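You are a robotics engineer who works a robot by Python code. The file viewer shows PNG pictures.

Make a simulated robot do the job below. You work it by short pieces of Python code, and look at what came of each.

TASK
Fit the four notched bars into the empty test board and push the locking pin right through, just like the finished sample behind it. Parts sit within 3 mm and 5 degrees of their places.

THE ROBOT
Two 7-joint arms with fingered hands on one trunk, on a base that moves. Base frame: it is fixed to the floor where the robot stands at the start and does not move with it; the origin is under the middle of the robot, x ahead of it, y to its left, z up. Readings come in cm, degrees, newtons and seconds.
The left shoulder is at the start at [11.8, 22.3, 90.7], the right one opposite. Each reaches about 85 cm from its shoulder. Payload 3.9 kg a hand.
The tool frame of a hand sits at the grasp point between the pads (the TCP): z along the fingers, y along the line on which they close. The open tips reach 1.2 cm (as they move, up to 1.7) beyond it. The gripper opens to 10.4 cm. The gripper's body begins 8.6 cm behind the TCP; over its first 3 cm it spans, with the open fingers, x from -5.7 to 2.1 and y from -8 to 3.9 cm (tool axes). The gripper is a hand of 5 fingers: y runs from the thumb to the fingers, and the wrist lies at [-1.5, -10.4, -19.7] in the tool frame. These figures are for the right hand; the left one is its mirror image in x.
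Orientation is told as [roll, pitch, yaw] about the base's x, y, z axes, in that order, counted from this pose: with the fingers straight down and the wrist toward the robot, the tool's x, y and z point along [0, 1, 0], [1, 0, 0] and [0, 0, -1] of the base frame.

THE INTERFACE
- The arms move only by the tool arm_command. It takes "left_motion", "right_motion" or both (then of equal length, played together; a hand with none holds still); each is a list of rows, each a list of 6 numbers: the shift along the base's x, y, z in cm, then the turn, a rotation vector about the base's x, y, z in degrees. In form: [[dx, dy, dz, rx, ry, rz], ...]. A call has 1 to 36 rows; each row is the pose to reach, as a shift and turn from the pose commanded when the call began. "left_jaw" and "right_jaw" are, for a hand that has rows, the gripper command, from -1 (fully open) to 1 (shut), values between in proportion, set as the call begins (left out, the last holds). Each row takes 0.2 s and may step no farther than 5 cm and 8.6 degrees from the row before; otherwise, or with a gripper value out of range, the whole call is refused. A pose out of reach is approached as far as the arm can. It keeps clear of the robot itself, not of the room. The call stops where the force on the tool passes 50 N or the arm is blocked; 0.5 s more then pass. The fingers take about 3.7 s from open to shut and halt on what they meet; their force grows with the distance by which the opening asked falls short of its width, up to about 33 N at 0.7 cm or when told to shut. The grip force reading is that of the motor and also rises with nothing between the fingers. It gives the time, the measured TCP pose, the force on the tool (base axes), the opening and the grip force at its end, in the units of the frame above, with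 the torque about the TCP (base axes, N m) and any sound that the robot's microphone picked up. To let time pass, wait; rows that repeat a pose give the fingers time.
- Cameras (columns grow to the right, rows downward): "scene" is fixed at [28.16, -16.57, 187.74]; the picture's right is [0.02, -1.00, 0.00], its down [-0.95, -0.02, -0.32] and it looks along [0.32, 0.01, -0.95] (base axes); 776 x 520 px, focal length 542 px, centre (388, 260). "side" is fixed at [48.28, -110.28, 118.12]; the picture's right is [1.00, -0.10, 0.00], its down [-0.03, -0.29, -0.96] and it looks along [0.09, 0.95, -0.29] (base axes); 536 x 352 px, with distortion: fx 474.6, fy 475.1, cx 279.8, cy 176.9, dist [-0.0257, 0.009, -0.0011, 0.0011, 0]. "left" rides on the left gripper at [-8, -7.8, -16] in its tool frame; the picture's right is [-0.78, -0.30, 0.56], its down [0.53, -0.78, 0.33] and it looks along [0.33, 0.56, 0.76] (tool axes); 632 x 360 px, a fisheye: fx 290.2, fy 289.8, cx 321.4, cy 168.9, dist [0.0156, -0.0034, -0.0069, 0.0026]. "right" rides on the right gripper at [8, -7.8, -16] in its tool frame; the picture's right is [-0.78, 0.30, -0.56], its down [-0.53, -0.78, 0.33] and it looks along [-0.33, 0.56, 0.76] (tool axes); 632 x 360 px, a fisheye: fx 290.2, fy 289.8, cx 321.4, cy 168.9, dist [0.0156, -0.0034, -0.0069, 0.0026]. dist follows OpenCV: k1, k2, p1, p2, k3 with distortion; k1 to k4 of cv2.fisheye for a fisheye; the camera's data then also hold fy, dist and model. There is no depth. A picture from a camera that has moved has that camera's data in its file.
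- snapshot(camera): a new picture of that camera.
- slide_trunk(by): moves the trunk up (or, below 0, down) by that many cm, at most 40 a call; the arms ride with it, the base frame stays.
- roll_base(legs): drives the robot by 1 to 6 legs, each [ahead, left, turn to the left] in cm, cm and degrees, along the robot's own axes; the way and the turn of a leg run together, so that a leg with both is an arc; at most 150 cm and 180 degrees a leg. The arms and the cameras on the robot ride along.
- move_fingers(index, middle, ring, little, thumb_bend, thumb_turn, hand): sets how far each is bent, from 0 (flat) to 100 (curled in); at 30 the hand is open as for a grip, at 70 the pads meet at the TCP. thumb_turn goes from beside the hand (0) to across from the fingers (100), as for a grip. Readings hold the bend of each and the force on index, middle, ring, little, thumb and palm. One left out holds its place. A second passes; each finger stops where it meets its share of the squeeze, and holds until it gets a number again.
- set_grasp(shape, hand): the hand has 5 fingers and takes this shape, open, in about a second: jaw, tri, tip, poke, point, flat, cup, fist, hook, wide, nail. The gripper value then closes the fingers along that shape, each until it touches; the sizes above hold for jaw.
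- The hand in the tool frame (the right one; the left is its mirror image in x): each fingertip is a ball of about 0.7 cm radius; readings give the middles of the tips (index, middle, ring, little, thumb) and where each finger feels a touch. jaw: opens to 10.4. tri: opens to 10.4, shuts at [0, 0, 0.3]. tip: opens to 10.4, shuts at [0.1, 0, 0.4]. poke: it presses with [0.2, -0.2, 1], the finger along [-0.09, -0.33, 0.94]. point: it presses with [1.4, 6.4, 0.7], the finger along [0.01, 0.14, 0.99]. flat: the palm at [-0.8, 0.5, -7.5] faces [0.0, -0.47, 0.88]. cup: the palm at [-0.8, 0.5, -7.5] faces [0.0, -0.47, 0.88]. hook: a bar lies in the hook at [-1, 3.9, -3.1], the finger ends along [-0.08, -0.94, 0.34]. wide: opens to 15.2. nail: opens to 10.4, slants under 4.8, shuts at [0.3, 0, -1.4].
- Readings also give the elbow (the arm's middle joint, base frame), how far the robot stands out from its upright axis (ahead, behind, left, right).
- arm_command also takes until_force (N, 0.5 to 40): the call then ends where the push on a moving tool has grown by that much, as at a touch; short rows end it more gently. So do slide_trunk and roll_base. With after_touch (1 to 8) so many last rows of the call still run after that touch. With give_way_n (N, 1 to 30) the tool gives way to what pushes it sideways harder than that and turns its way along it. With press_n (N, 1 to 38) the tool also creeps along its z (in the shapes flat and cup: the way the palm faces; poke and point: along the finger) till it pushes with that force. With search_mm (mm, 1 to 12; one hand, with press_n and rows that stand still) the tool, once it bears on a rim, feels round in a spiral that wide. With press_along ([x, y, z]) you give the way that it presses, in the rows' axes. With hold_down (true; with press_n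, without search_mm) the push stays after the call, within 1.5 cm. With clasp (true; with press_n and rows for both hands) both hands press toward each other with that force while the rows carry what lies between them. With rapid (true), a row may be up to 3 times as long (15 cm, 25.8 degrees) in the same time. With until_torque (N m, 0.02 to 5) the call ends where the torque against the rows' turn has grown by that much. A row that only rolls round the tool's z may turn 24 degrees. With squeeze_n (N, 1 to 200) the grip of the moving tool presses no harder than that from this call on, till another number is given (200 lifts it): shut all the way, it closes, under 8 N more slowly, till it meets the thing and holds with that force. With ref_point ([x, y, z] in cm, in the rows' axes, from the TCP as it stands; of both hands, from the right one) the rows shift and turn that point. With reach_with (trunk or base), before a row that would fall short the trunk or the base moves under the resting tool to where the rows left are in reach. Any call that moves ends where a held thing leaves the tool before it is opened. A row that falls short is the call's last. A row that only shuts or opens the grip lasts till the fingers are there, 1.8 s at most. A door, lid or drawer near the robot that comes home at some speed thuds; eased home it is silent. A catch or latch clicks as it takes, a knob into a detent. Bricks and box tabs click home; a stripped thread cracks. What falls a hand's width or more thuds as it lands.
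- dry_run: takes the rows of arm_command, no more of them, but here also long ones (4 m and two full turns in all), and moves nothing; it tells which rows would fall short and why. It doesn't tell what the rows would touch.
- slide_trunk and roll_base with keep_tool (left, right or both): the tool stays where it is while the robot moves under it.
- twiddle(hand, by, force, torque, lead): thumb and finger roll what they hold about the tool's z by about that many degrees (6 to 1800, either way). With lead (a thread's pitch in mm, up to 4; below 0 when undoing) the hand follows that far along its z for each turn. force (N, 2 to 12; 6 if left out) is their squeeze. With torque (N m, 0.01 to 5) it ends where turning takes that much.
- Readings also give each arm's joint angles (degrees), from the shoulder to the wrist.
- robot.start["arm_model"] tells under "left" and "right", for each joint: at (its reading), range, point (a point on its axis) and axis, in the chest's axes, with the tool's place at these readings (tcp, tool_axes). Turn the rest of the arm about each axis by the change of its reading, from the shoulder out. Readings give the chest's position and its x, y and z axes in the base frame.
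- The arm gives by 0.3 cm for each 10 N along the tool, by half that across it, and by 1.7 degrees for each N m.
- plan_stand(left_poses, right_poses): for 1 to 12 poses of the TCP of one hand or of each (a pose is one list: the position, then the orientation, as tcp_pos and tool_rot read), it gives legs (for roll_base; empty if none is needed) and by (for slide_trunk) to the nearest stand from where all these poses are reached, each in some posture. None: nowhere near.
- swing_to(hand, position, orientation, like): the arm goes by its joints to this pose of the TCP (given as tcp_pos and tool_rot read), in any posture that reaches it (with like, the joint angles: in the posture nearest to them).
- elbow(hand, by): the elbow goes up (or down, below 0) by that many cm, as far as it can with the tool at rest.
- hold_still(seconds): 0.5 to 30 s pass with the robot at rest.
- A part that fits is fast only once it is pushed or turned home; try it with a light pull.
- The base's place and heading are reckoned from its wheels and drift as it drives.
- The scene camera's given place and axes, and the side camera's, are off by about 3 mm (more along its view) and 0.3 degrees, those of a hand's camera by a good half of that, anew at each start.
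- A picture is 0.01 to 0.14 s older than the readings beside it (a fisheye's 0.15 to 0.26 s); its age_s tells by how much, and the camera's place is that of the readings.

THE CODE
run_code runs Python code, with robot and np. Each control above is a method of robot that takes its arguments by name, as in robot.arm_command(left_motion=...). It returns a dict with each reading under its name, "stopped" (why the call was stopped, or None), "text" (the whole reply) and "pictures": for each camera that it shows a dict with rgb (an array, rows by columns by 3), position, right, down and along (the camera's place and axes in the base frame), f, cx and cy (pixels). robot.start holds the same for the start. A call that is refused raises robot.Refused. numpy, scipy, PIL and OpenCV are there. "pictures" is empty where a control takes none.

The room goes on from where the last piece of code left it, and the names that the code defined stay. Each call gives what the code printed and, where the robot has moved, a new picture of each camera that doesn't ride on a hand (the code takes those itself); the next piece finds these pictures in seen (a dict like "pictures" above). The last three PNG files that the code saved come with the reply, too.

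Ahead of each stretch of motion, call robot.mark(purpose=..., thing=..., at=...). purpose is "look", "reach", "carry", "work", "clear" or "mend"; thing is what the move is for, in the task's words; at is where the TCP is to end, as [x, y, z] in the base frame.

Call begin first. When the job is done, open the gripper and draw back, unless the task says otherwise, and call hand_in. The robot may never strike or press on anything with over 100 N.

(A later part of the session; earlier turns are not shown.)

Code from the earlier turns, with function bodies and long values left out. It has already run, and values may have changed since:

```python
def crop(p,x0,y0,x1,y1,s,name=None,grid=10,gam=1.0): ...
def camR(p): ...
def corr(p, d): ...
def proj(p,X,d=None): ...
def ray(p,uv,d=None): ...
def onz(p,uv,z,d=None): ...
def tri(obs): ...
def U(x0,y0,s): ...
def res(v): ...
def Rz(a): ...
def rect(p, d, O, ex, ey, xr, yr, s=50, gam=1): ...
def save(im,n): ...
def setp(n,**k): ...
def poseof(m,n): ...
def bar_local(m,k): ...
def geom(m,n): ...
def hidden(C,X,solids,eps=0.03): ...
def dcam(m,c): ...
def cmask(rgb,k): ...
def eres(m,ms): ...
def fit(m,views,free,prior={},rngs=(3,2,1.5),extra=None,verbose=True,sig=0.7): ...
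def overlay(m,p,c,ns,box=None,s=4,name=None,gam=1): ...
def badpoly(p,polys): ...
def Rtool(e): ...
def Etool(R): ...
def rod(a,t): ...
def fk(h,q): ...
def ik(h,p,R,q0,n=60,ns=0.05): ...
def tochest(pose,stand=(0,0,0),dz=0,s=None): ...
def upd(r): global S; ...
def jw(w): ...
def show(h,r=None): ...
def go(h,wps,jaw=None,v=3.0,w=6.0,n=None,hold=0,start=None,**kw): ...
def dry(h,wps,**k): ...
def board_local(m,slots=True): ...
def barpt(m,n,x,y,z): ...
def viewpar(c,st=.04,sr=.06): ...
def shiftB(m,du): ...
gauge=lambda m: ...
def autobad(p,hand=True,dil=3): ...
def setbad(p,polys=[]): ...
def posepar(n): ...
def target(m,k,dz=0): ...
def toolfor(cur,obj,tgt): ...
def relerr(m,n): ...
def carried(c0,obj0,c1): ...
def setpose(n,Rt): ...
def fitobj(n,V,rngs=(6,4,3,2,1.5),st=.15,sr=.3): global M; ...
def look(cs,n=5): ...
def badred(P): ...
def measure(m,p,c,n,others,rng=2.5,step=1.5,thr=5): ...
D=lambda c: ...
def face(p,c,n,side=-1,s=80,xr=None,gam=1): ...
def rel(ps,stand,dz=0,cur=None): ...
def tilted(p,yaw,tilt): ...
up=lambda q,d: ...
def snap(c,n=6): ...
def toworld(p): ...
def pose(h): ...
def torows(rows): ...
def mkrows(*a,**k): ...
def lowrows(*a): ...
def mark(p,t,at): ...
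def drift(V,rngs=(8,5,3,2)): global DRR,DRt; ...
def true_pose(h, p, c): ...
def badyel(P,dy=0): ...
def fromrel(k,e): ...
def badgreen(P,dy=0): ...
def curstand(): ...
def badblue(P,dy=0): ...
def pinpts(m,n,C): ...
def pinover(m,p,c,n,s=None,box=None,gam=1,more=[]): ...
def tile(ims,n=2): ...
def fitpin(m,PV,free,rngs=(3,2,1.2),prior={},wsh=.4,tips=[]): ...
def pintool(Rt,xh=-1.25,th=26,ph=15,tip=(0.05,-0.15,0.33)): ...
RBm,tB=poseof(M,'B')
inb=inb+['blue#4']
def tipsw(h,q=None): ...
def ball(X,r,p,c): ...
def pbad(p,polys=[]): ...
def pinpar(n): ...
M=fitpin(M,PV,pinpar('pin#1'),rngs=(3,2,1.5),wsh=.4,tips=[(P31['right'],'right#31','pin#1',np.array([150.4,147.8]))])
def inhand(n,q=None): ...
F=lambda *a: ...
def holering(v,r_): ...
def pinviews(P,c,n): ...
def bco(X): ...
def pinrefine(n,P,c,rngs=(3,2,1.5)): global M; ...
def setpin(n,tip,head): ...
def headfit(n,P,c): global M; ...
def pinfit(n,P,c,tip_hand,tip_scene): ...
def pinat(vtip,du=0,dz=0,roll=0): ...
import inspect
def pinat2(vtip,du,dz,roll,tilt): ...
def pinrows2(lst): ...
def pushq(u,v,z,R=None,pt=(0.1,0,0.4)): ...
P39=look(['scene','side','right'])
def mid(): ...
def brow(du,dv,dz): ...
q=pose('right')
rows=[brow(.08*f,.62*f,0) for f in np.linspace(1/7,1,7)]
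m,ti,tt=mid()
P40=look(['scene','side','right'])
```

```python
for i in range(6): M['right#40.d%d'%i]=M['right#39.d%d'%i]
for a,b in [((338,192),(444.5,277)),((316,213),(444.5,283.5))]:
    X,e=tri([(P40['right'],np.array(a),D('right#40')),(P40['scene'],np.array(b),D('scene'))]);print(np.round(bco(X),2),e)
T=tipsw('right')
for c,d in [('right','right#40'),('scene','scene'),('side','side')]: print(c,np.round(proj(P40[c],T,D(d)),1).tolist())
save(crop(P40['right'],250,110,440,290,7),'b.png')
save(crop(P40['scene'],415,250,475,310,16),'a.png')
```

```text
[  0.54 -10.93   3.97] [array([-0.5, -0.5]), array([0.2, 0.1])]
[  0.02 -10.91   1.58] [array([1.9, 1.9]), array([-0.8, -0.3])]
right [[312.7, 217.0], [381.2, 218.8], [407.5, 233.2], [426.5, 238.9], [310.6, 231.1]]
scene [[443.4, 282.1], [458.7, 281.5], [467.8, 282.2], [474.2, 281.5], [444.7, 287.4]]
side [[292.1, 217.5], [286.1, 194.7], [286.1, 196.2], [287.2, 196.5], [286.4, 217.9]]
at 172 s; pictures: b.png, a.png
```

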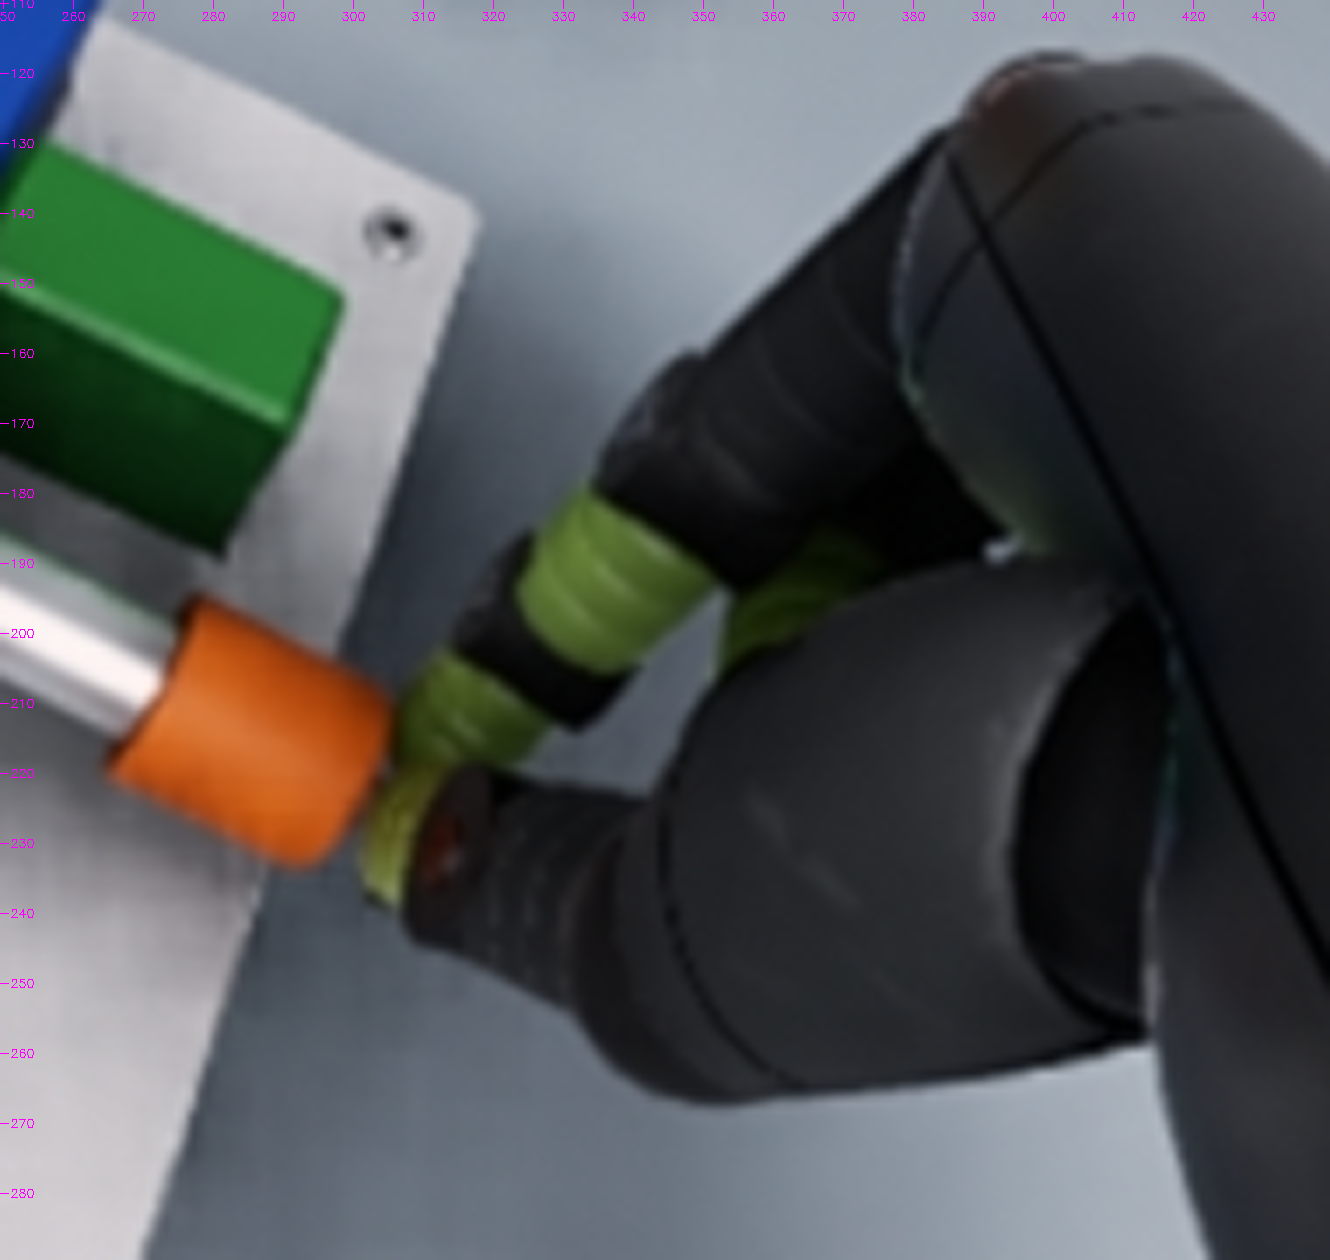

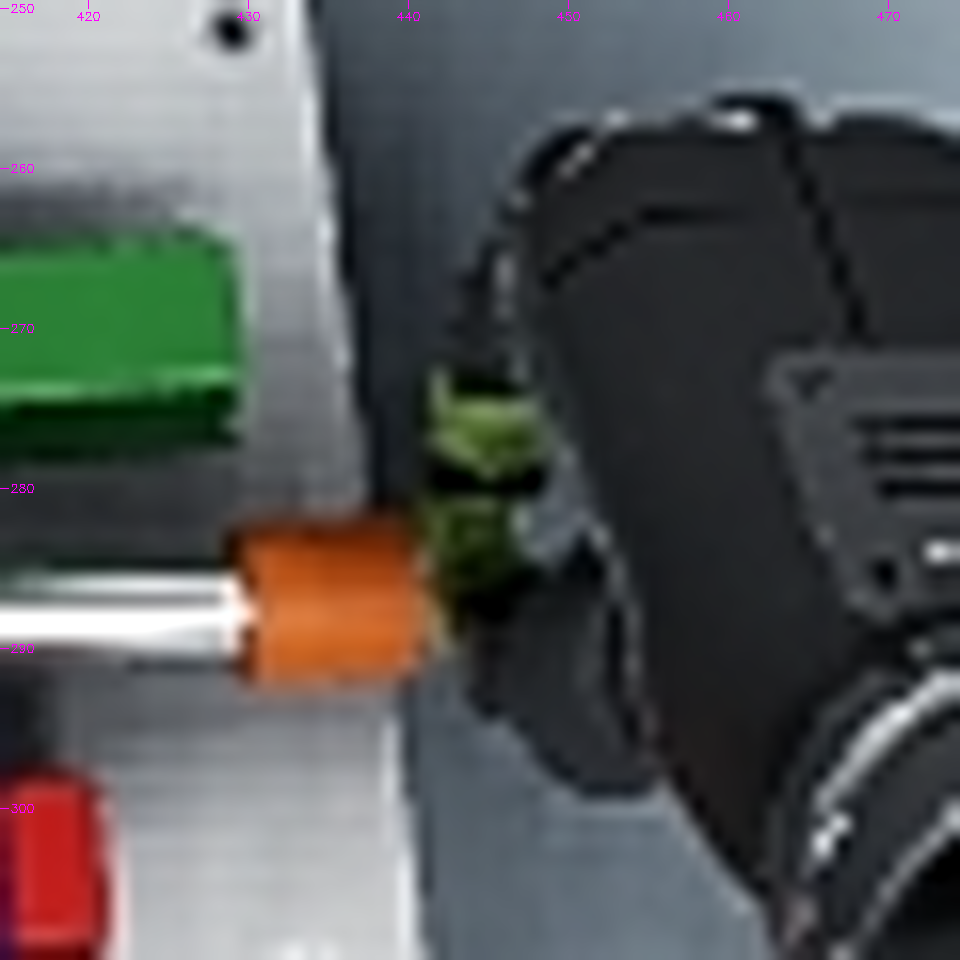

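```python
q=pose('right')
pl=[(0,-.1),(.15,-.18),(.3,-.18),(.45,-.15),(.55,-.08),(.65,0),(.75,.08),(.85,.16),(.97,.24),(1.1,.31),(1.25,.35),(1.5,.35),(1.85,.35),(2.25,.33),(2.65,.3),(3.0,.28),(3.25,.27),(3.45,.27),(3.6,.27),(3.72,.27),(3.84,.27),(3.96,.27),(4.08,.27),(4.2,.27)]
rows=[brow(-.15 if i==0 else -.22,a,b) for i,(a,b) in enumerate(pl)]
t=robot.dry_run(right_motion=rows)['text'];print(t[:200])
if t.startswith('every row'):
    mark('work','locking pin',q[:3]+np.array(brow(-.22,3.75,.27)[:3]))
    r=upd(robot.arm_command(right_motion=rows,until_force=5));show('right');print([l for l in r['text'].split('\n') if 'sound' in l.lower() or 'click' in l.lower()])
    m,ti,tt=mid();print(np.round([m,ti,tt],2),np.round(RBm.T@(pose('right')[:3]-q[:3]),2))
    P41=look(['scene','side','right'])
    save(tile([crop(P41['side'],255,175,332,250,9),crop(P41['scene'],330,235,455,345,6)]),'a.png')
    save(crop(P41['right'],90,70,380,295,5),'b.png')
```

```text
every row is in reach
right fingertips at the last pose, as now bent (base frame): [[58.0, -23.5, 84.8], [56.6, -25.8, 90.1], [56.4, -27.5, 90.5], [56.3, -28.7, 90.7], [56.9, -23.8, 84.7]]
stopped: stopped in row 11 (right hand): the force on the tool changed by as much as was asked; the commanded pose now lies on the row's line, as far along as the tool got | t 174.4 | pos [57.86, -27.19, 85.12] rot [10.6, -6.8, 4.4] F [0.2, -2.6, 0.0] T [-0.04, -0.03, -0.01] w 0.0 gf 8.0 ff [0.0, 0.0, 0.0, 0.0, 0.1, 0.1]
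[]
[[ -0.1  -10.37   0.26]
 [  0.44 -10.27   0.26]
 [ -0.64 -10.46   0.27]] [-0.26  0.83  0.29]
at 174 s; pictures: scene, side, a.png, b.png
```

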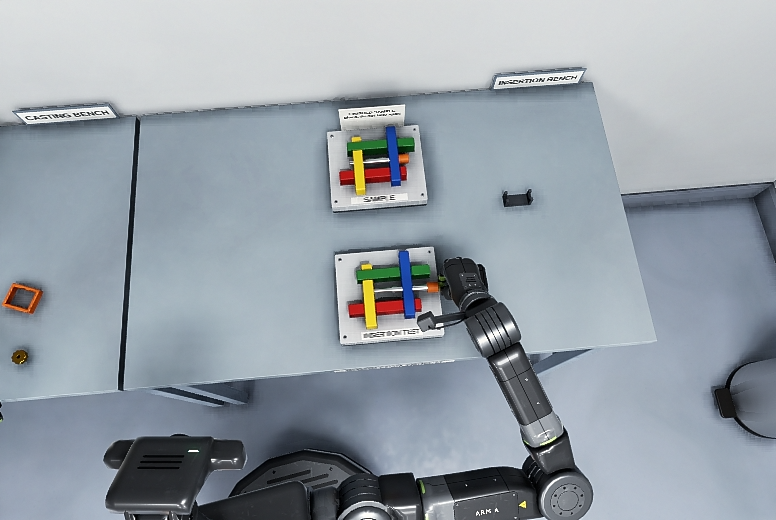

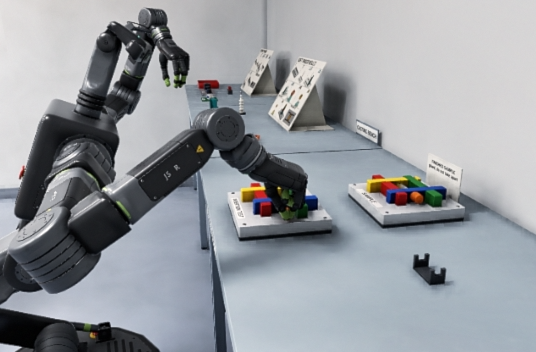

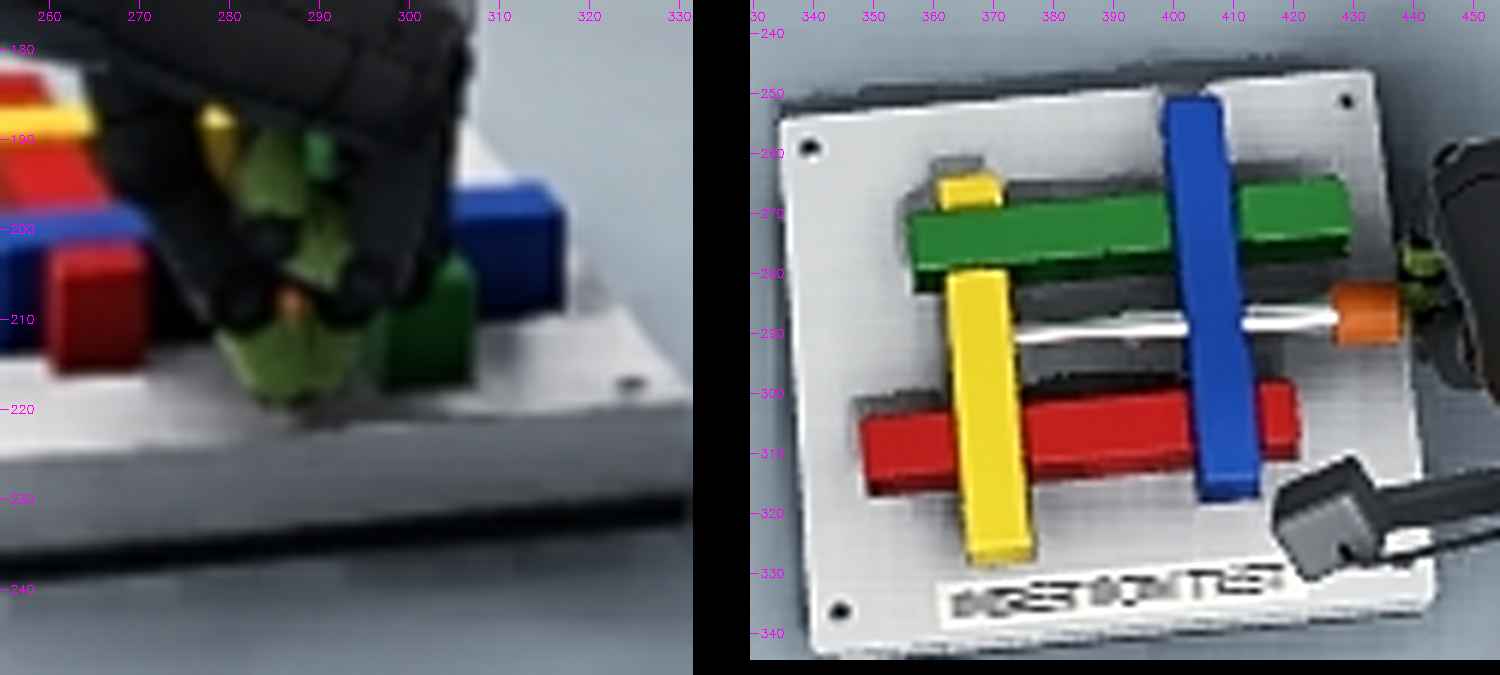

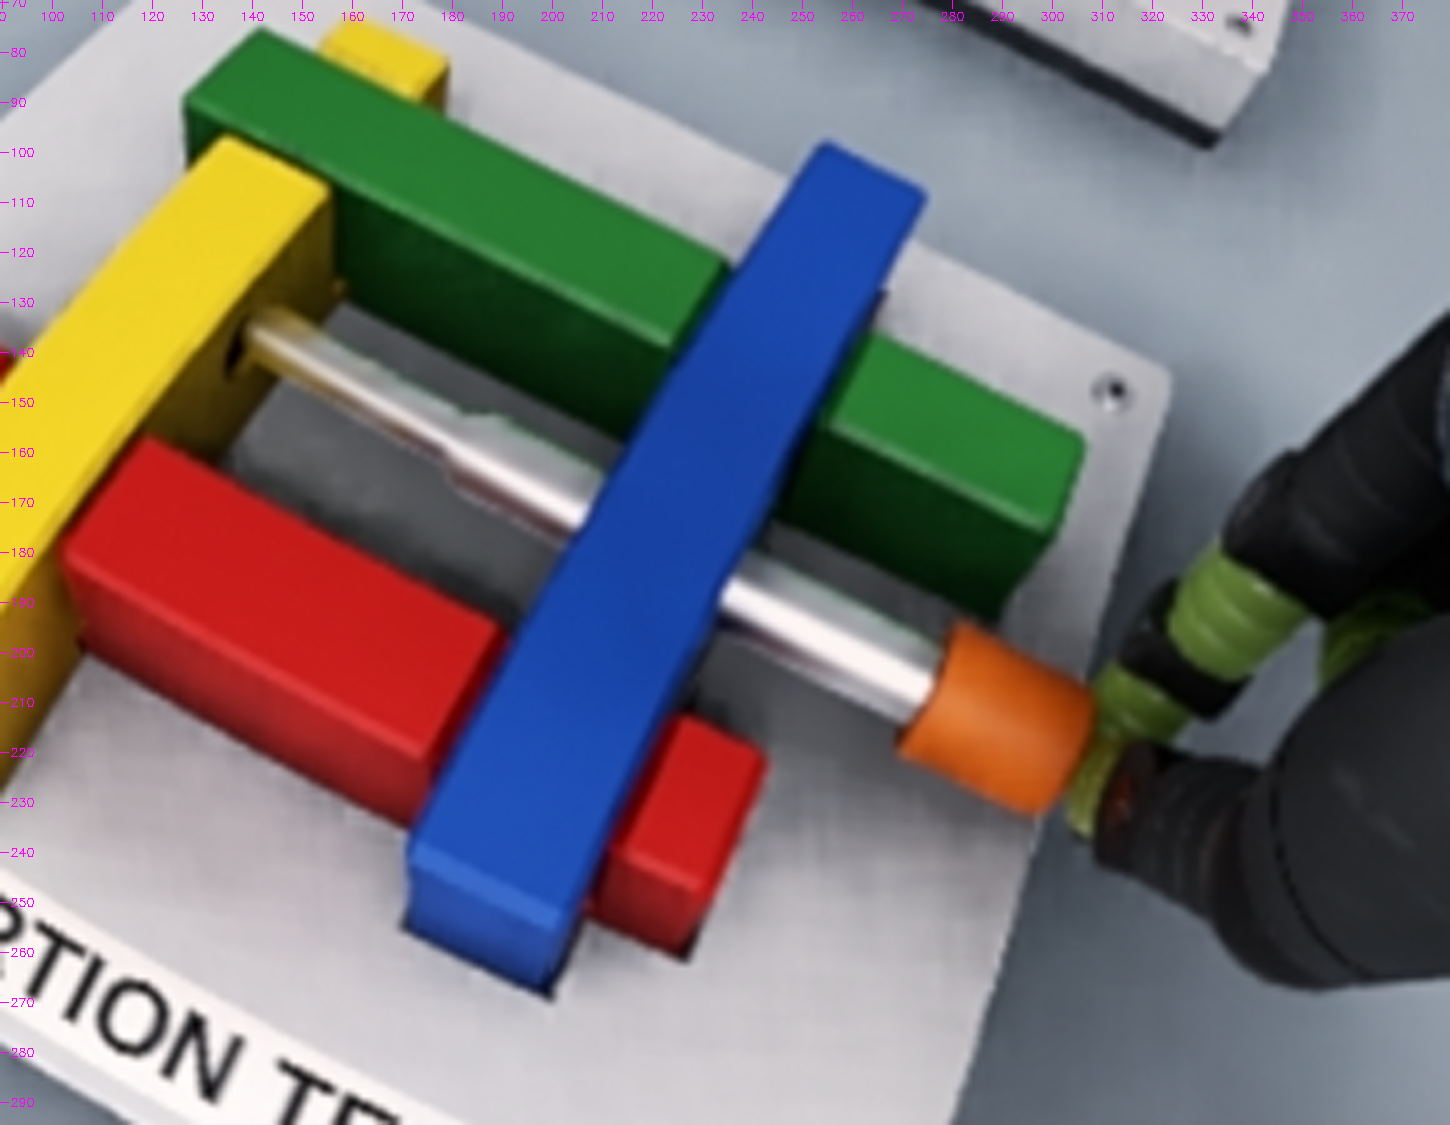

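```python
def viewfit(P,c,prev,polys):
    for i in range(6): M[c+'.d%d'%i]=M[prev+'.d%d'%i]
    setbad(P['right'],polys);fitobj(None,[(P['right'],c,inb)])
FB=[[(298,215),(400,200),(400,360),(298,360)],[(305,200),(350,150),(420,130),(420,240),(305,220)]]
viewfit(P41,'right#41','right#39',[[(138,126),(312,200),(300,238),(132,145)]]+FB)
setpin('pin#8',(0,2.9,.4),(0,-8.7,-.15))
pinfit('pin#8',P41,'right#41',(138.6,134.0),(372.8,290.0))
pinviews(P41,'right#41','pin#8')
save(tile([crop(P41['right'],120,115,175,165,13),pinover(M,P41['right'],'right#41','pin#8',s=13,box=(120,115,175,165),gam=.6,more=[holering(2.8,.65),holering(3.05,.4)])]),'c.png')
```

```text
right#41.d0 0.004(0.022); right#41.d1 0.070(0.023); right#41.d2 0.121(0.013); right#41.d3 -0.236(0.060); right#41.d4 -0.220(0.066); right#41.d5 -0.304(0.041)
[('right#41', 'B', 450, 0.19), ('right#41', 'red#6', 299, 0.21), ('right#41', 'yellow#4', 252, 0.17), ('right#41', 'green#4', 233, 0.26), ('right#41', 'blue#4', 168, 0.32)]
pin#8.x 57.884(0.070); pin#8.y -24.504(0.021); pin#8.z 84.289(0.118)
tip by two rays [0.26 2.95 0.18] [array([ 0.2, -0.1]), array([-0. ,  0.1])] | tip [0.26 2.73 0.18] head [ 0.14 -8.87 -0.27] in hand (array([2.42, 0.16, 1.31]), [0.99, -0.018, 0.143])
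at 174 s; pictures: a.png, b.png, c.png
```

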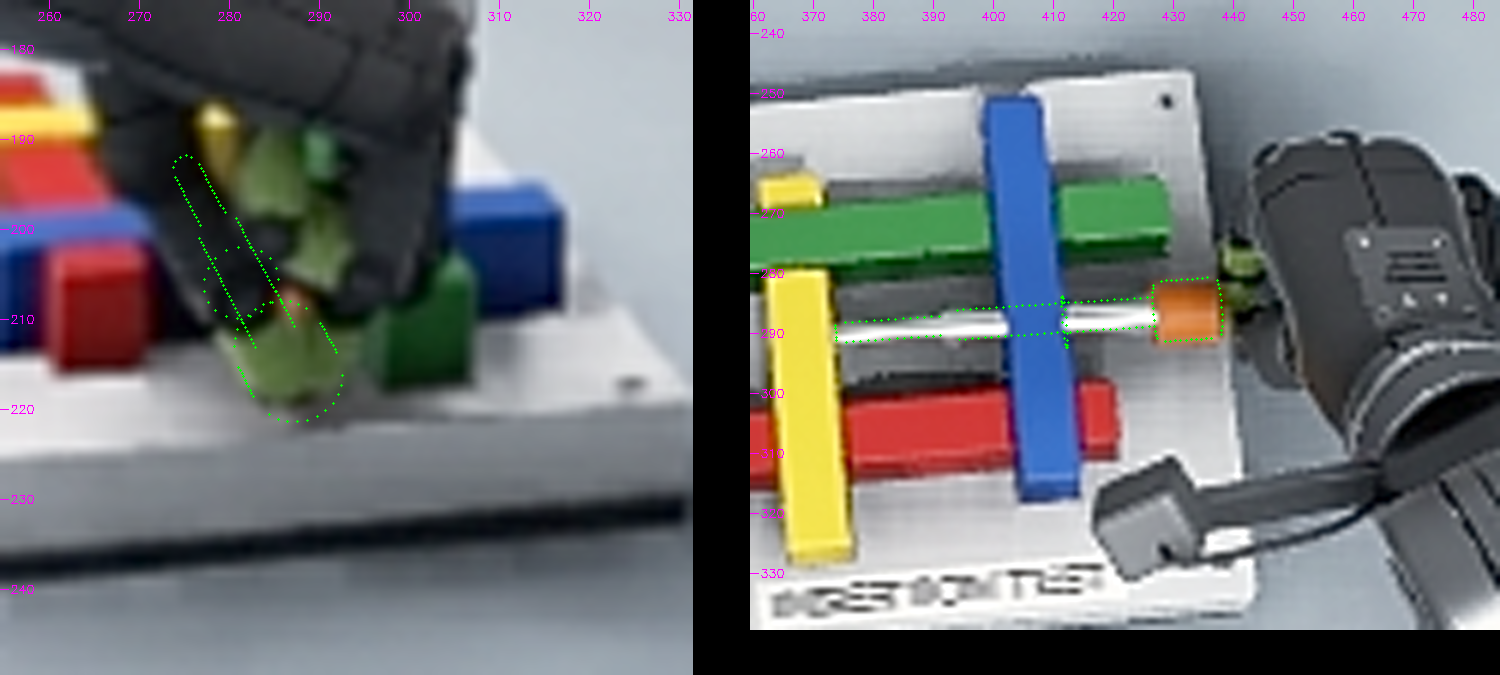

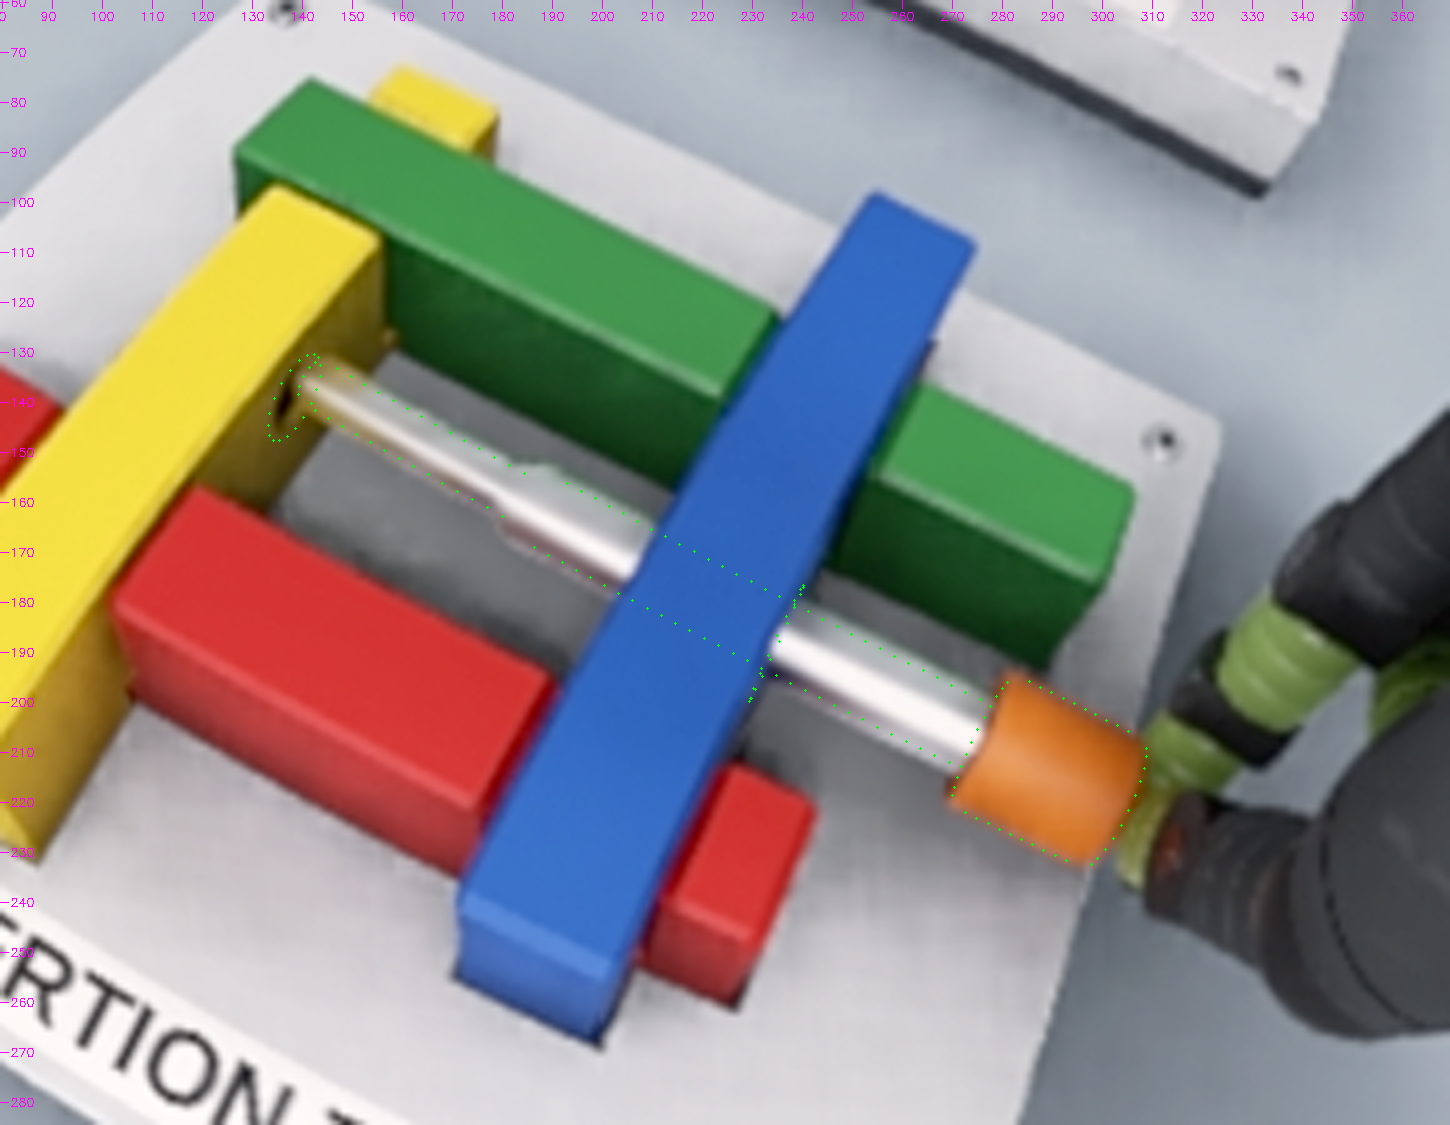

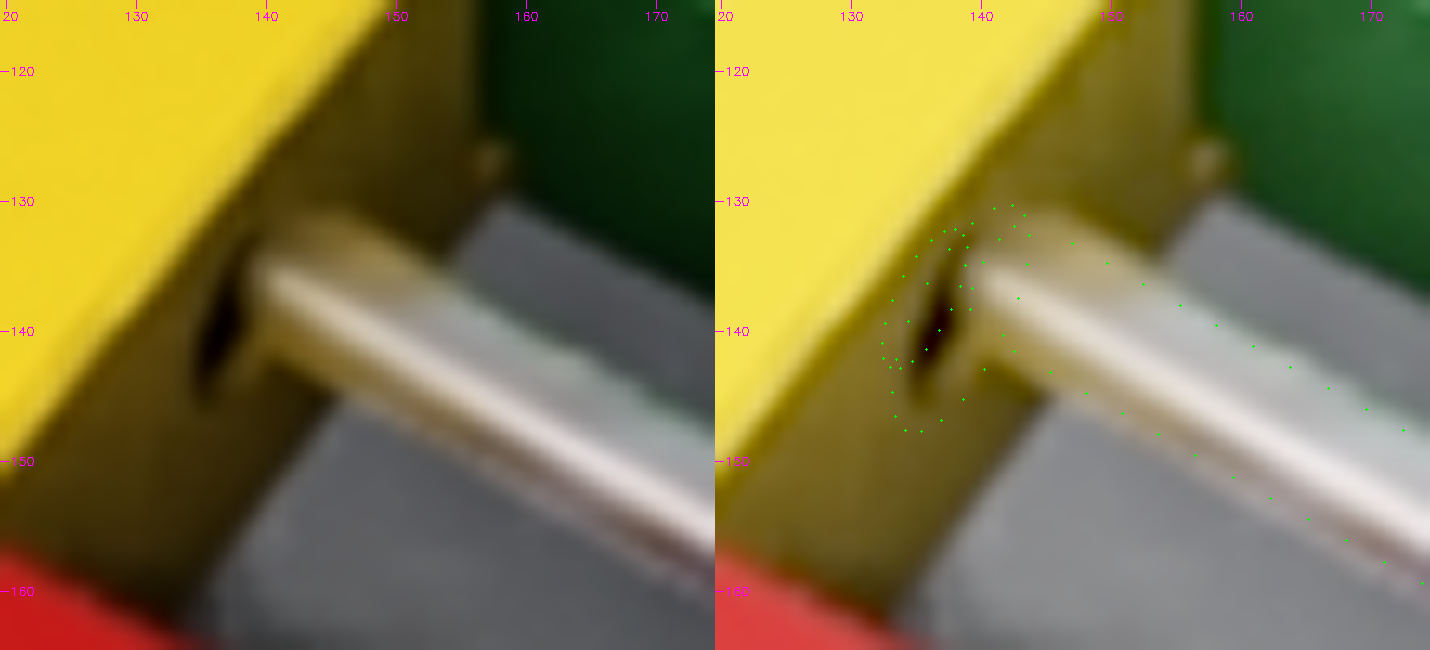

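```python
q=pose('right')
pl=[(.04,0,.07),(.08,.01,.14),(.11,.04,.2),(.13,.1,.25),(.14,.18,.29),(.14,.28,.32),(.14,.4,.33),(.14,.55,.33),(.13,.8,.31),(.12,1.15,.28),(.11,1.55,.26),(.1,1.95,.25),(.1,2.35,.25),(.1,2.65,.25),(.1,2.87,.25),(.1,3.03,.25),(.1,3.15,.25),(.1,3.27,.25),(.1,3.39,.25),(.1,3.5,.25),(.1,3.6,.25)]
rows=[brow(*a) for a in pl]
mark('work','locking pin',q[:3]+np.array(brow(.1,3.15,.25)[:3]))
r=upd(robot.arm_command(right_motion=rows,until_force=5));show('right');print([l for l in r['text'].split('\n') if 'sound' in l.lower() or 'click' in l.lower()])
m,ti,tt=mid();print(np.round([m,ti,tt],2),np.round(RBm.T@(pose('right')[:3]-q[:3]),2))
P42=look(['scene','side','right'])
save(tile([crop(P42['side'],255,175,332,250,9),crop(P42['scene'],330,235,455,345,6)]),'a.png')
save(crop(P42['right'],90,70,380,295,5),'b.png')
```

```text
stopped: stopped in row 9 (right hand): the force on the tool changed by as much as was asked; the commanded pose now lies on the row's line, as far along as the tool got | t 176.8 | pos [57.81, -26.93, 85.32] rot [10.8, -6.7, 4.5] F [-0.1, 0.1, -0.6] T [0.02, 0.04, -0.03] w 0.0 gf 7.9 ff [0.0, 0.0, 0.0, 0.1, 0.0, 0.1]
[]
[[ -0.02 -10.16   0.42]
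 [  0.42 -10.07   0.42]
 [ -0.47 -10.25   0.41]] [-0.02  0.26  0.2 ]
at 177 s; pictures: scene, side, a.png, b.png
```

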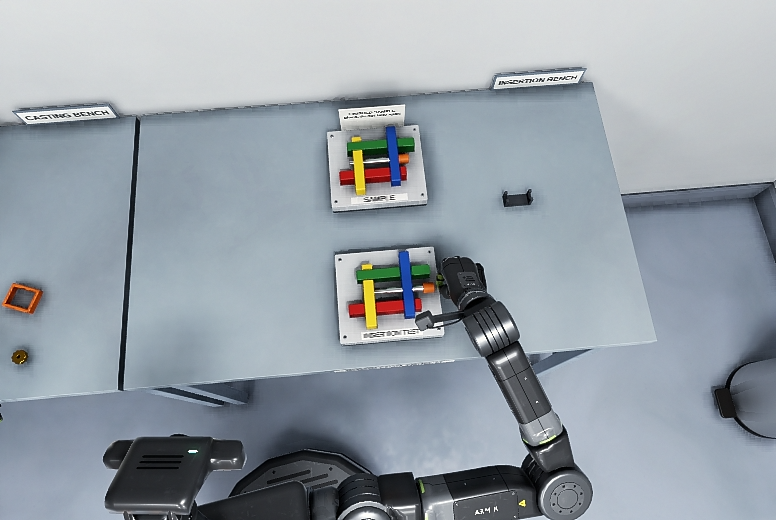

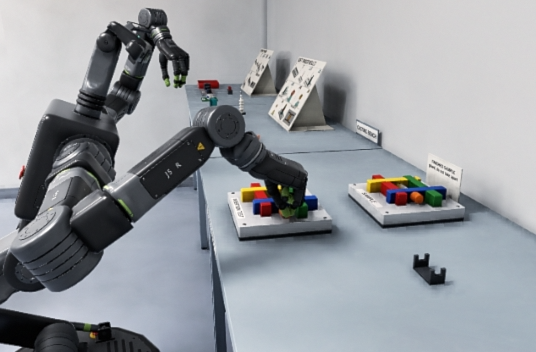

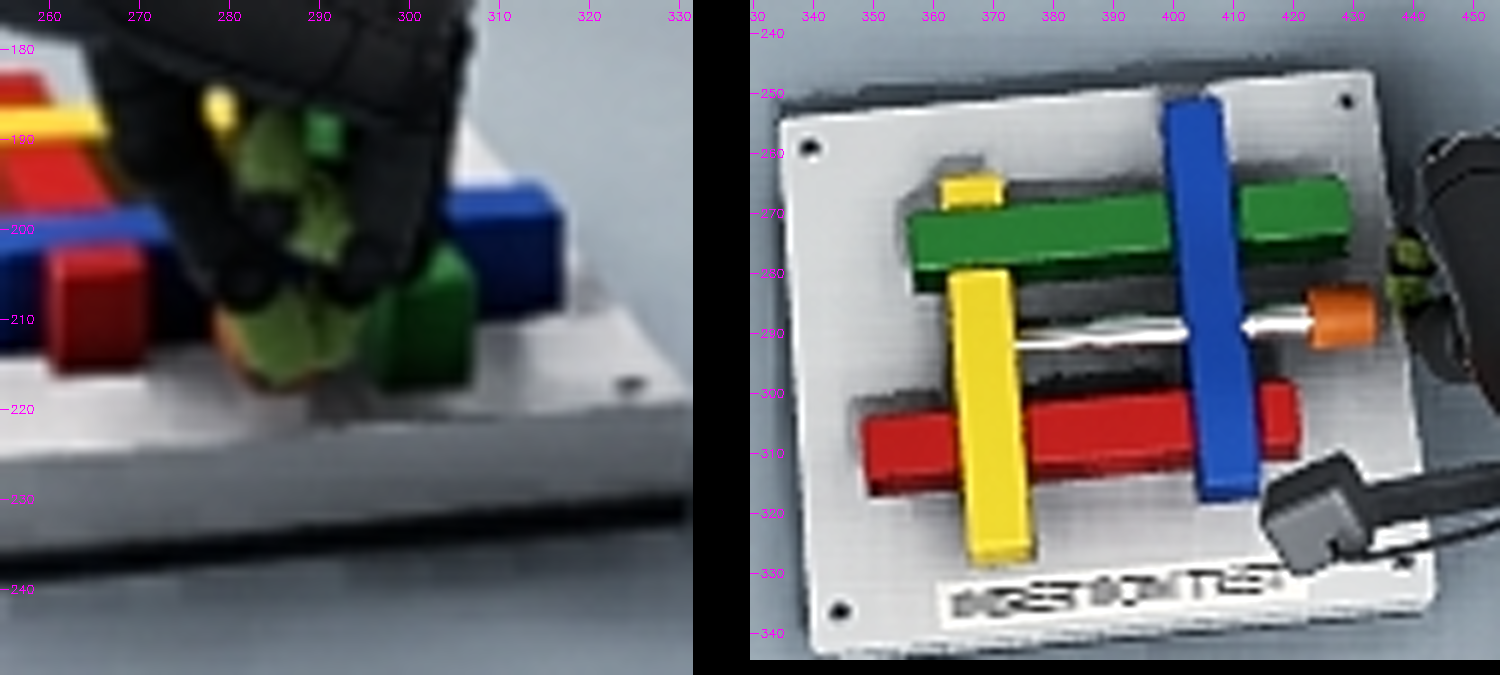

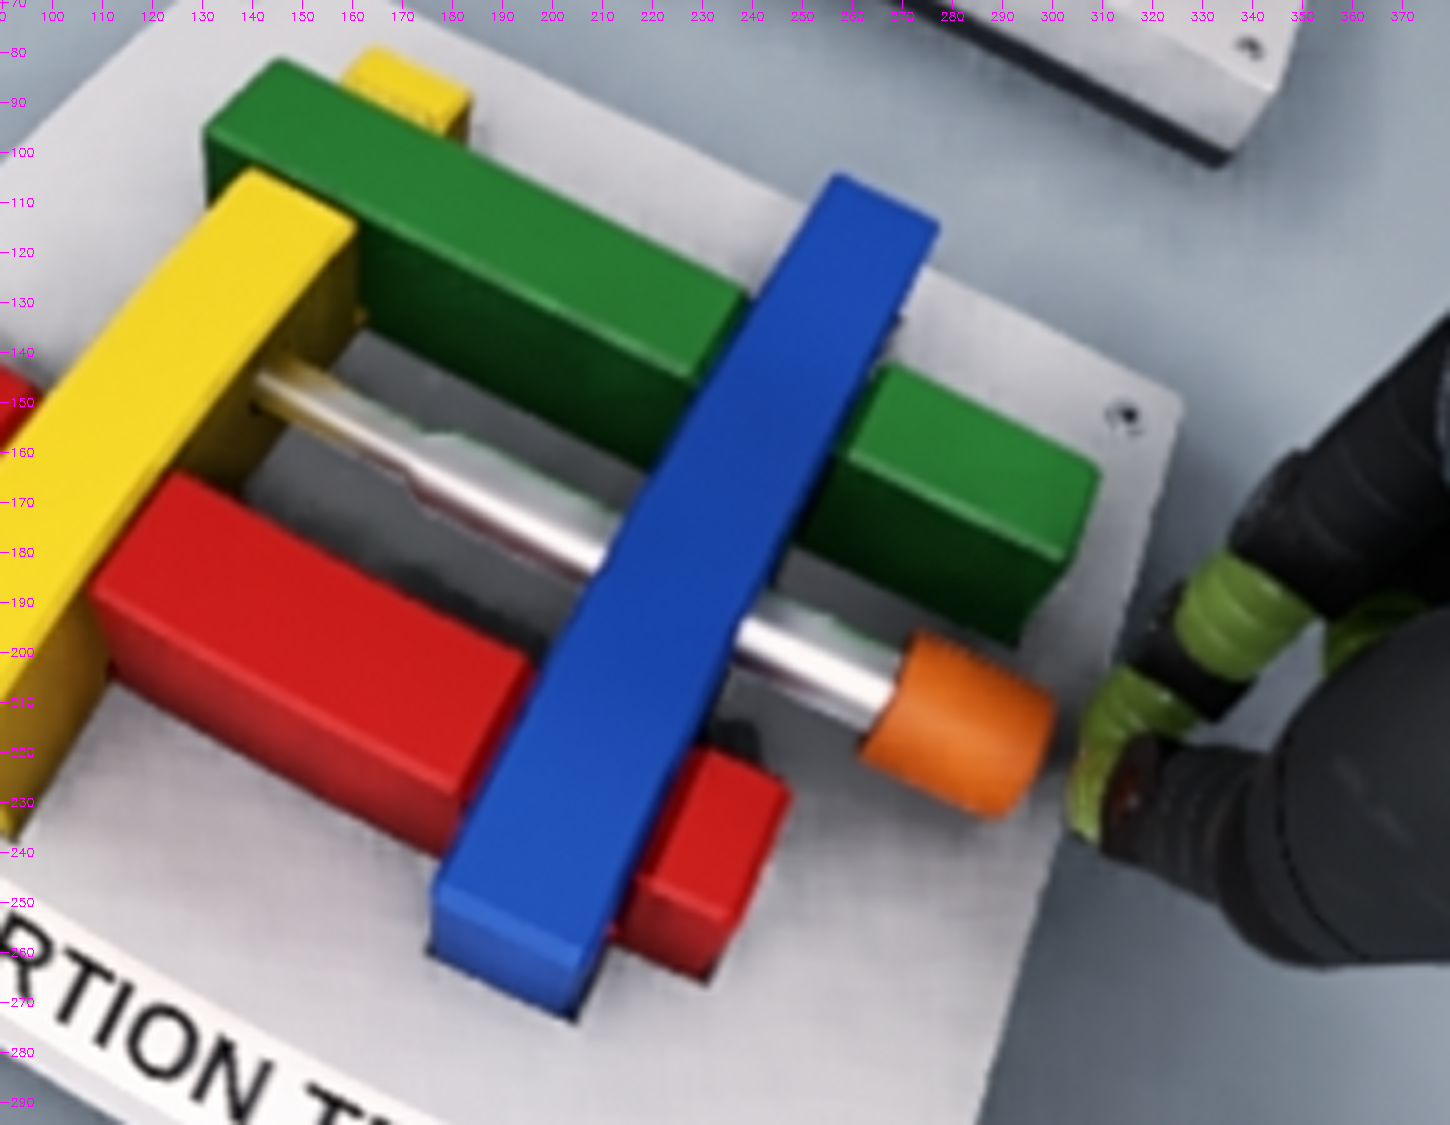

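```python
q=pose('right')
pl=[(-.03,.1,-.18),(-.05,.3,-.3),(-.05,.6,-.32),(-.05,.95,-.32),(-.05,1.35,-.32),(-.05,1.75,-.32),(-.05,2.1,-.32),(-.05,2.38,-.32),(-.05,2.58,-.32),(-.05,2.72,-.32),(-.05,2.84,-.32),(-.05,2.95,-.32),(-.05,3.05,-.32),(-.05,3.15,-.32),(-.05,3.25,-.32),(-.05,3.35,-.32)]
rows=[brow(*a) for a in pl]
mark('work','locking pin',q[:3]+np.array(brow(-.05,2.9,-.32)[:3]))
r=upd(robot.arm_command(right_motion=rows,until_force=6));show('right');print([l for l in r['text'].split('\n') if 'sound' in l.lower() or 'click' in l.lower()])
m,ti,tt=mid();print(np.round([m,ti,tt],2),np.round(RBm.T@(pose('right')[:3]-q[:3]),2))
P43=look(['scene','side','right'])
save(tile([crop(P43['scene'],320,110,445,220,6),crop(P43['scene'],330,235,455,345,6)]),'a.png')
save(crop(P43['right'],90,70,380,295,5),'b.png')
```

```text
stopped: stopped in row 14 (right hand): the force on the tool changed by as much as was asked; the commanded pose now lies on the row's line, as far along as the tool got | t 180.0 | pos [57.56, -24.37, 85.03] rot [10.7, -6.6, 4.1] F [0.2, -2.4, 0.6] T [0.01, -0.01, -0.04] w 0.0 gf 8.2 ff [0.1, 0.1, 0.0, 0.1, 0.0, 0.0]
[]
[[-0.   -7.5   0.11]
 [ 0.43 -7.33  0.11]
 [-0.43 -7.68  0.12]] [ 0.03  2.57 -0.29]
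at 180 s; pictures: scene, side, a.png, b.png
```

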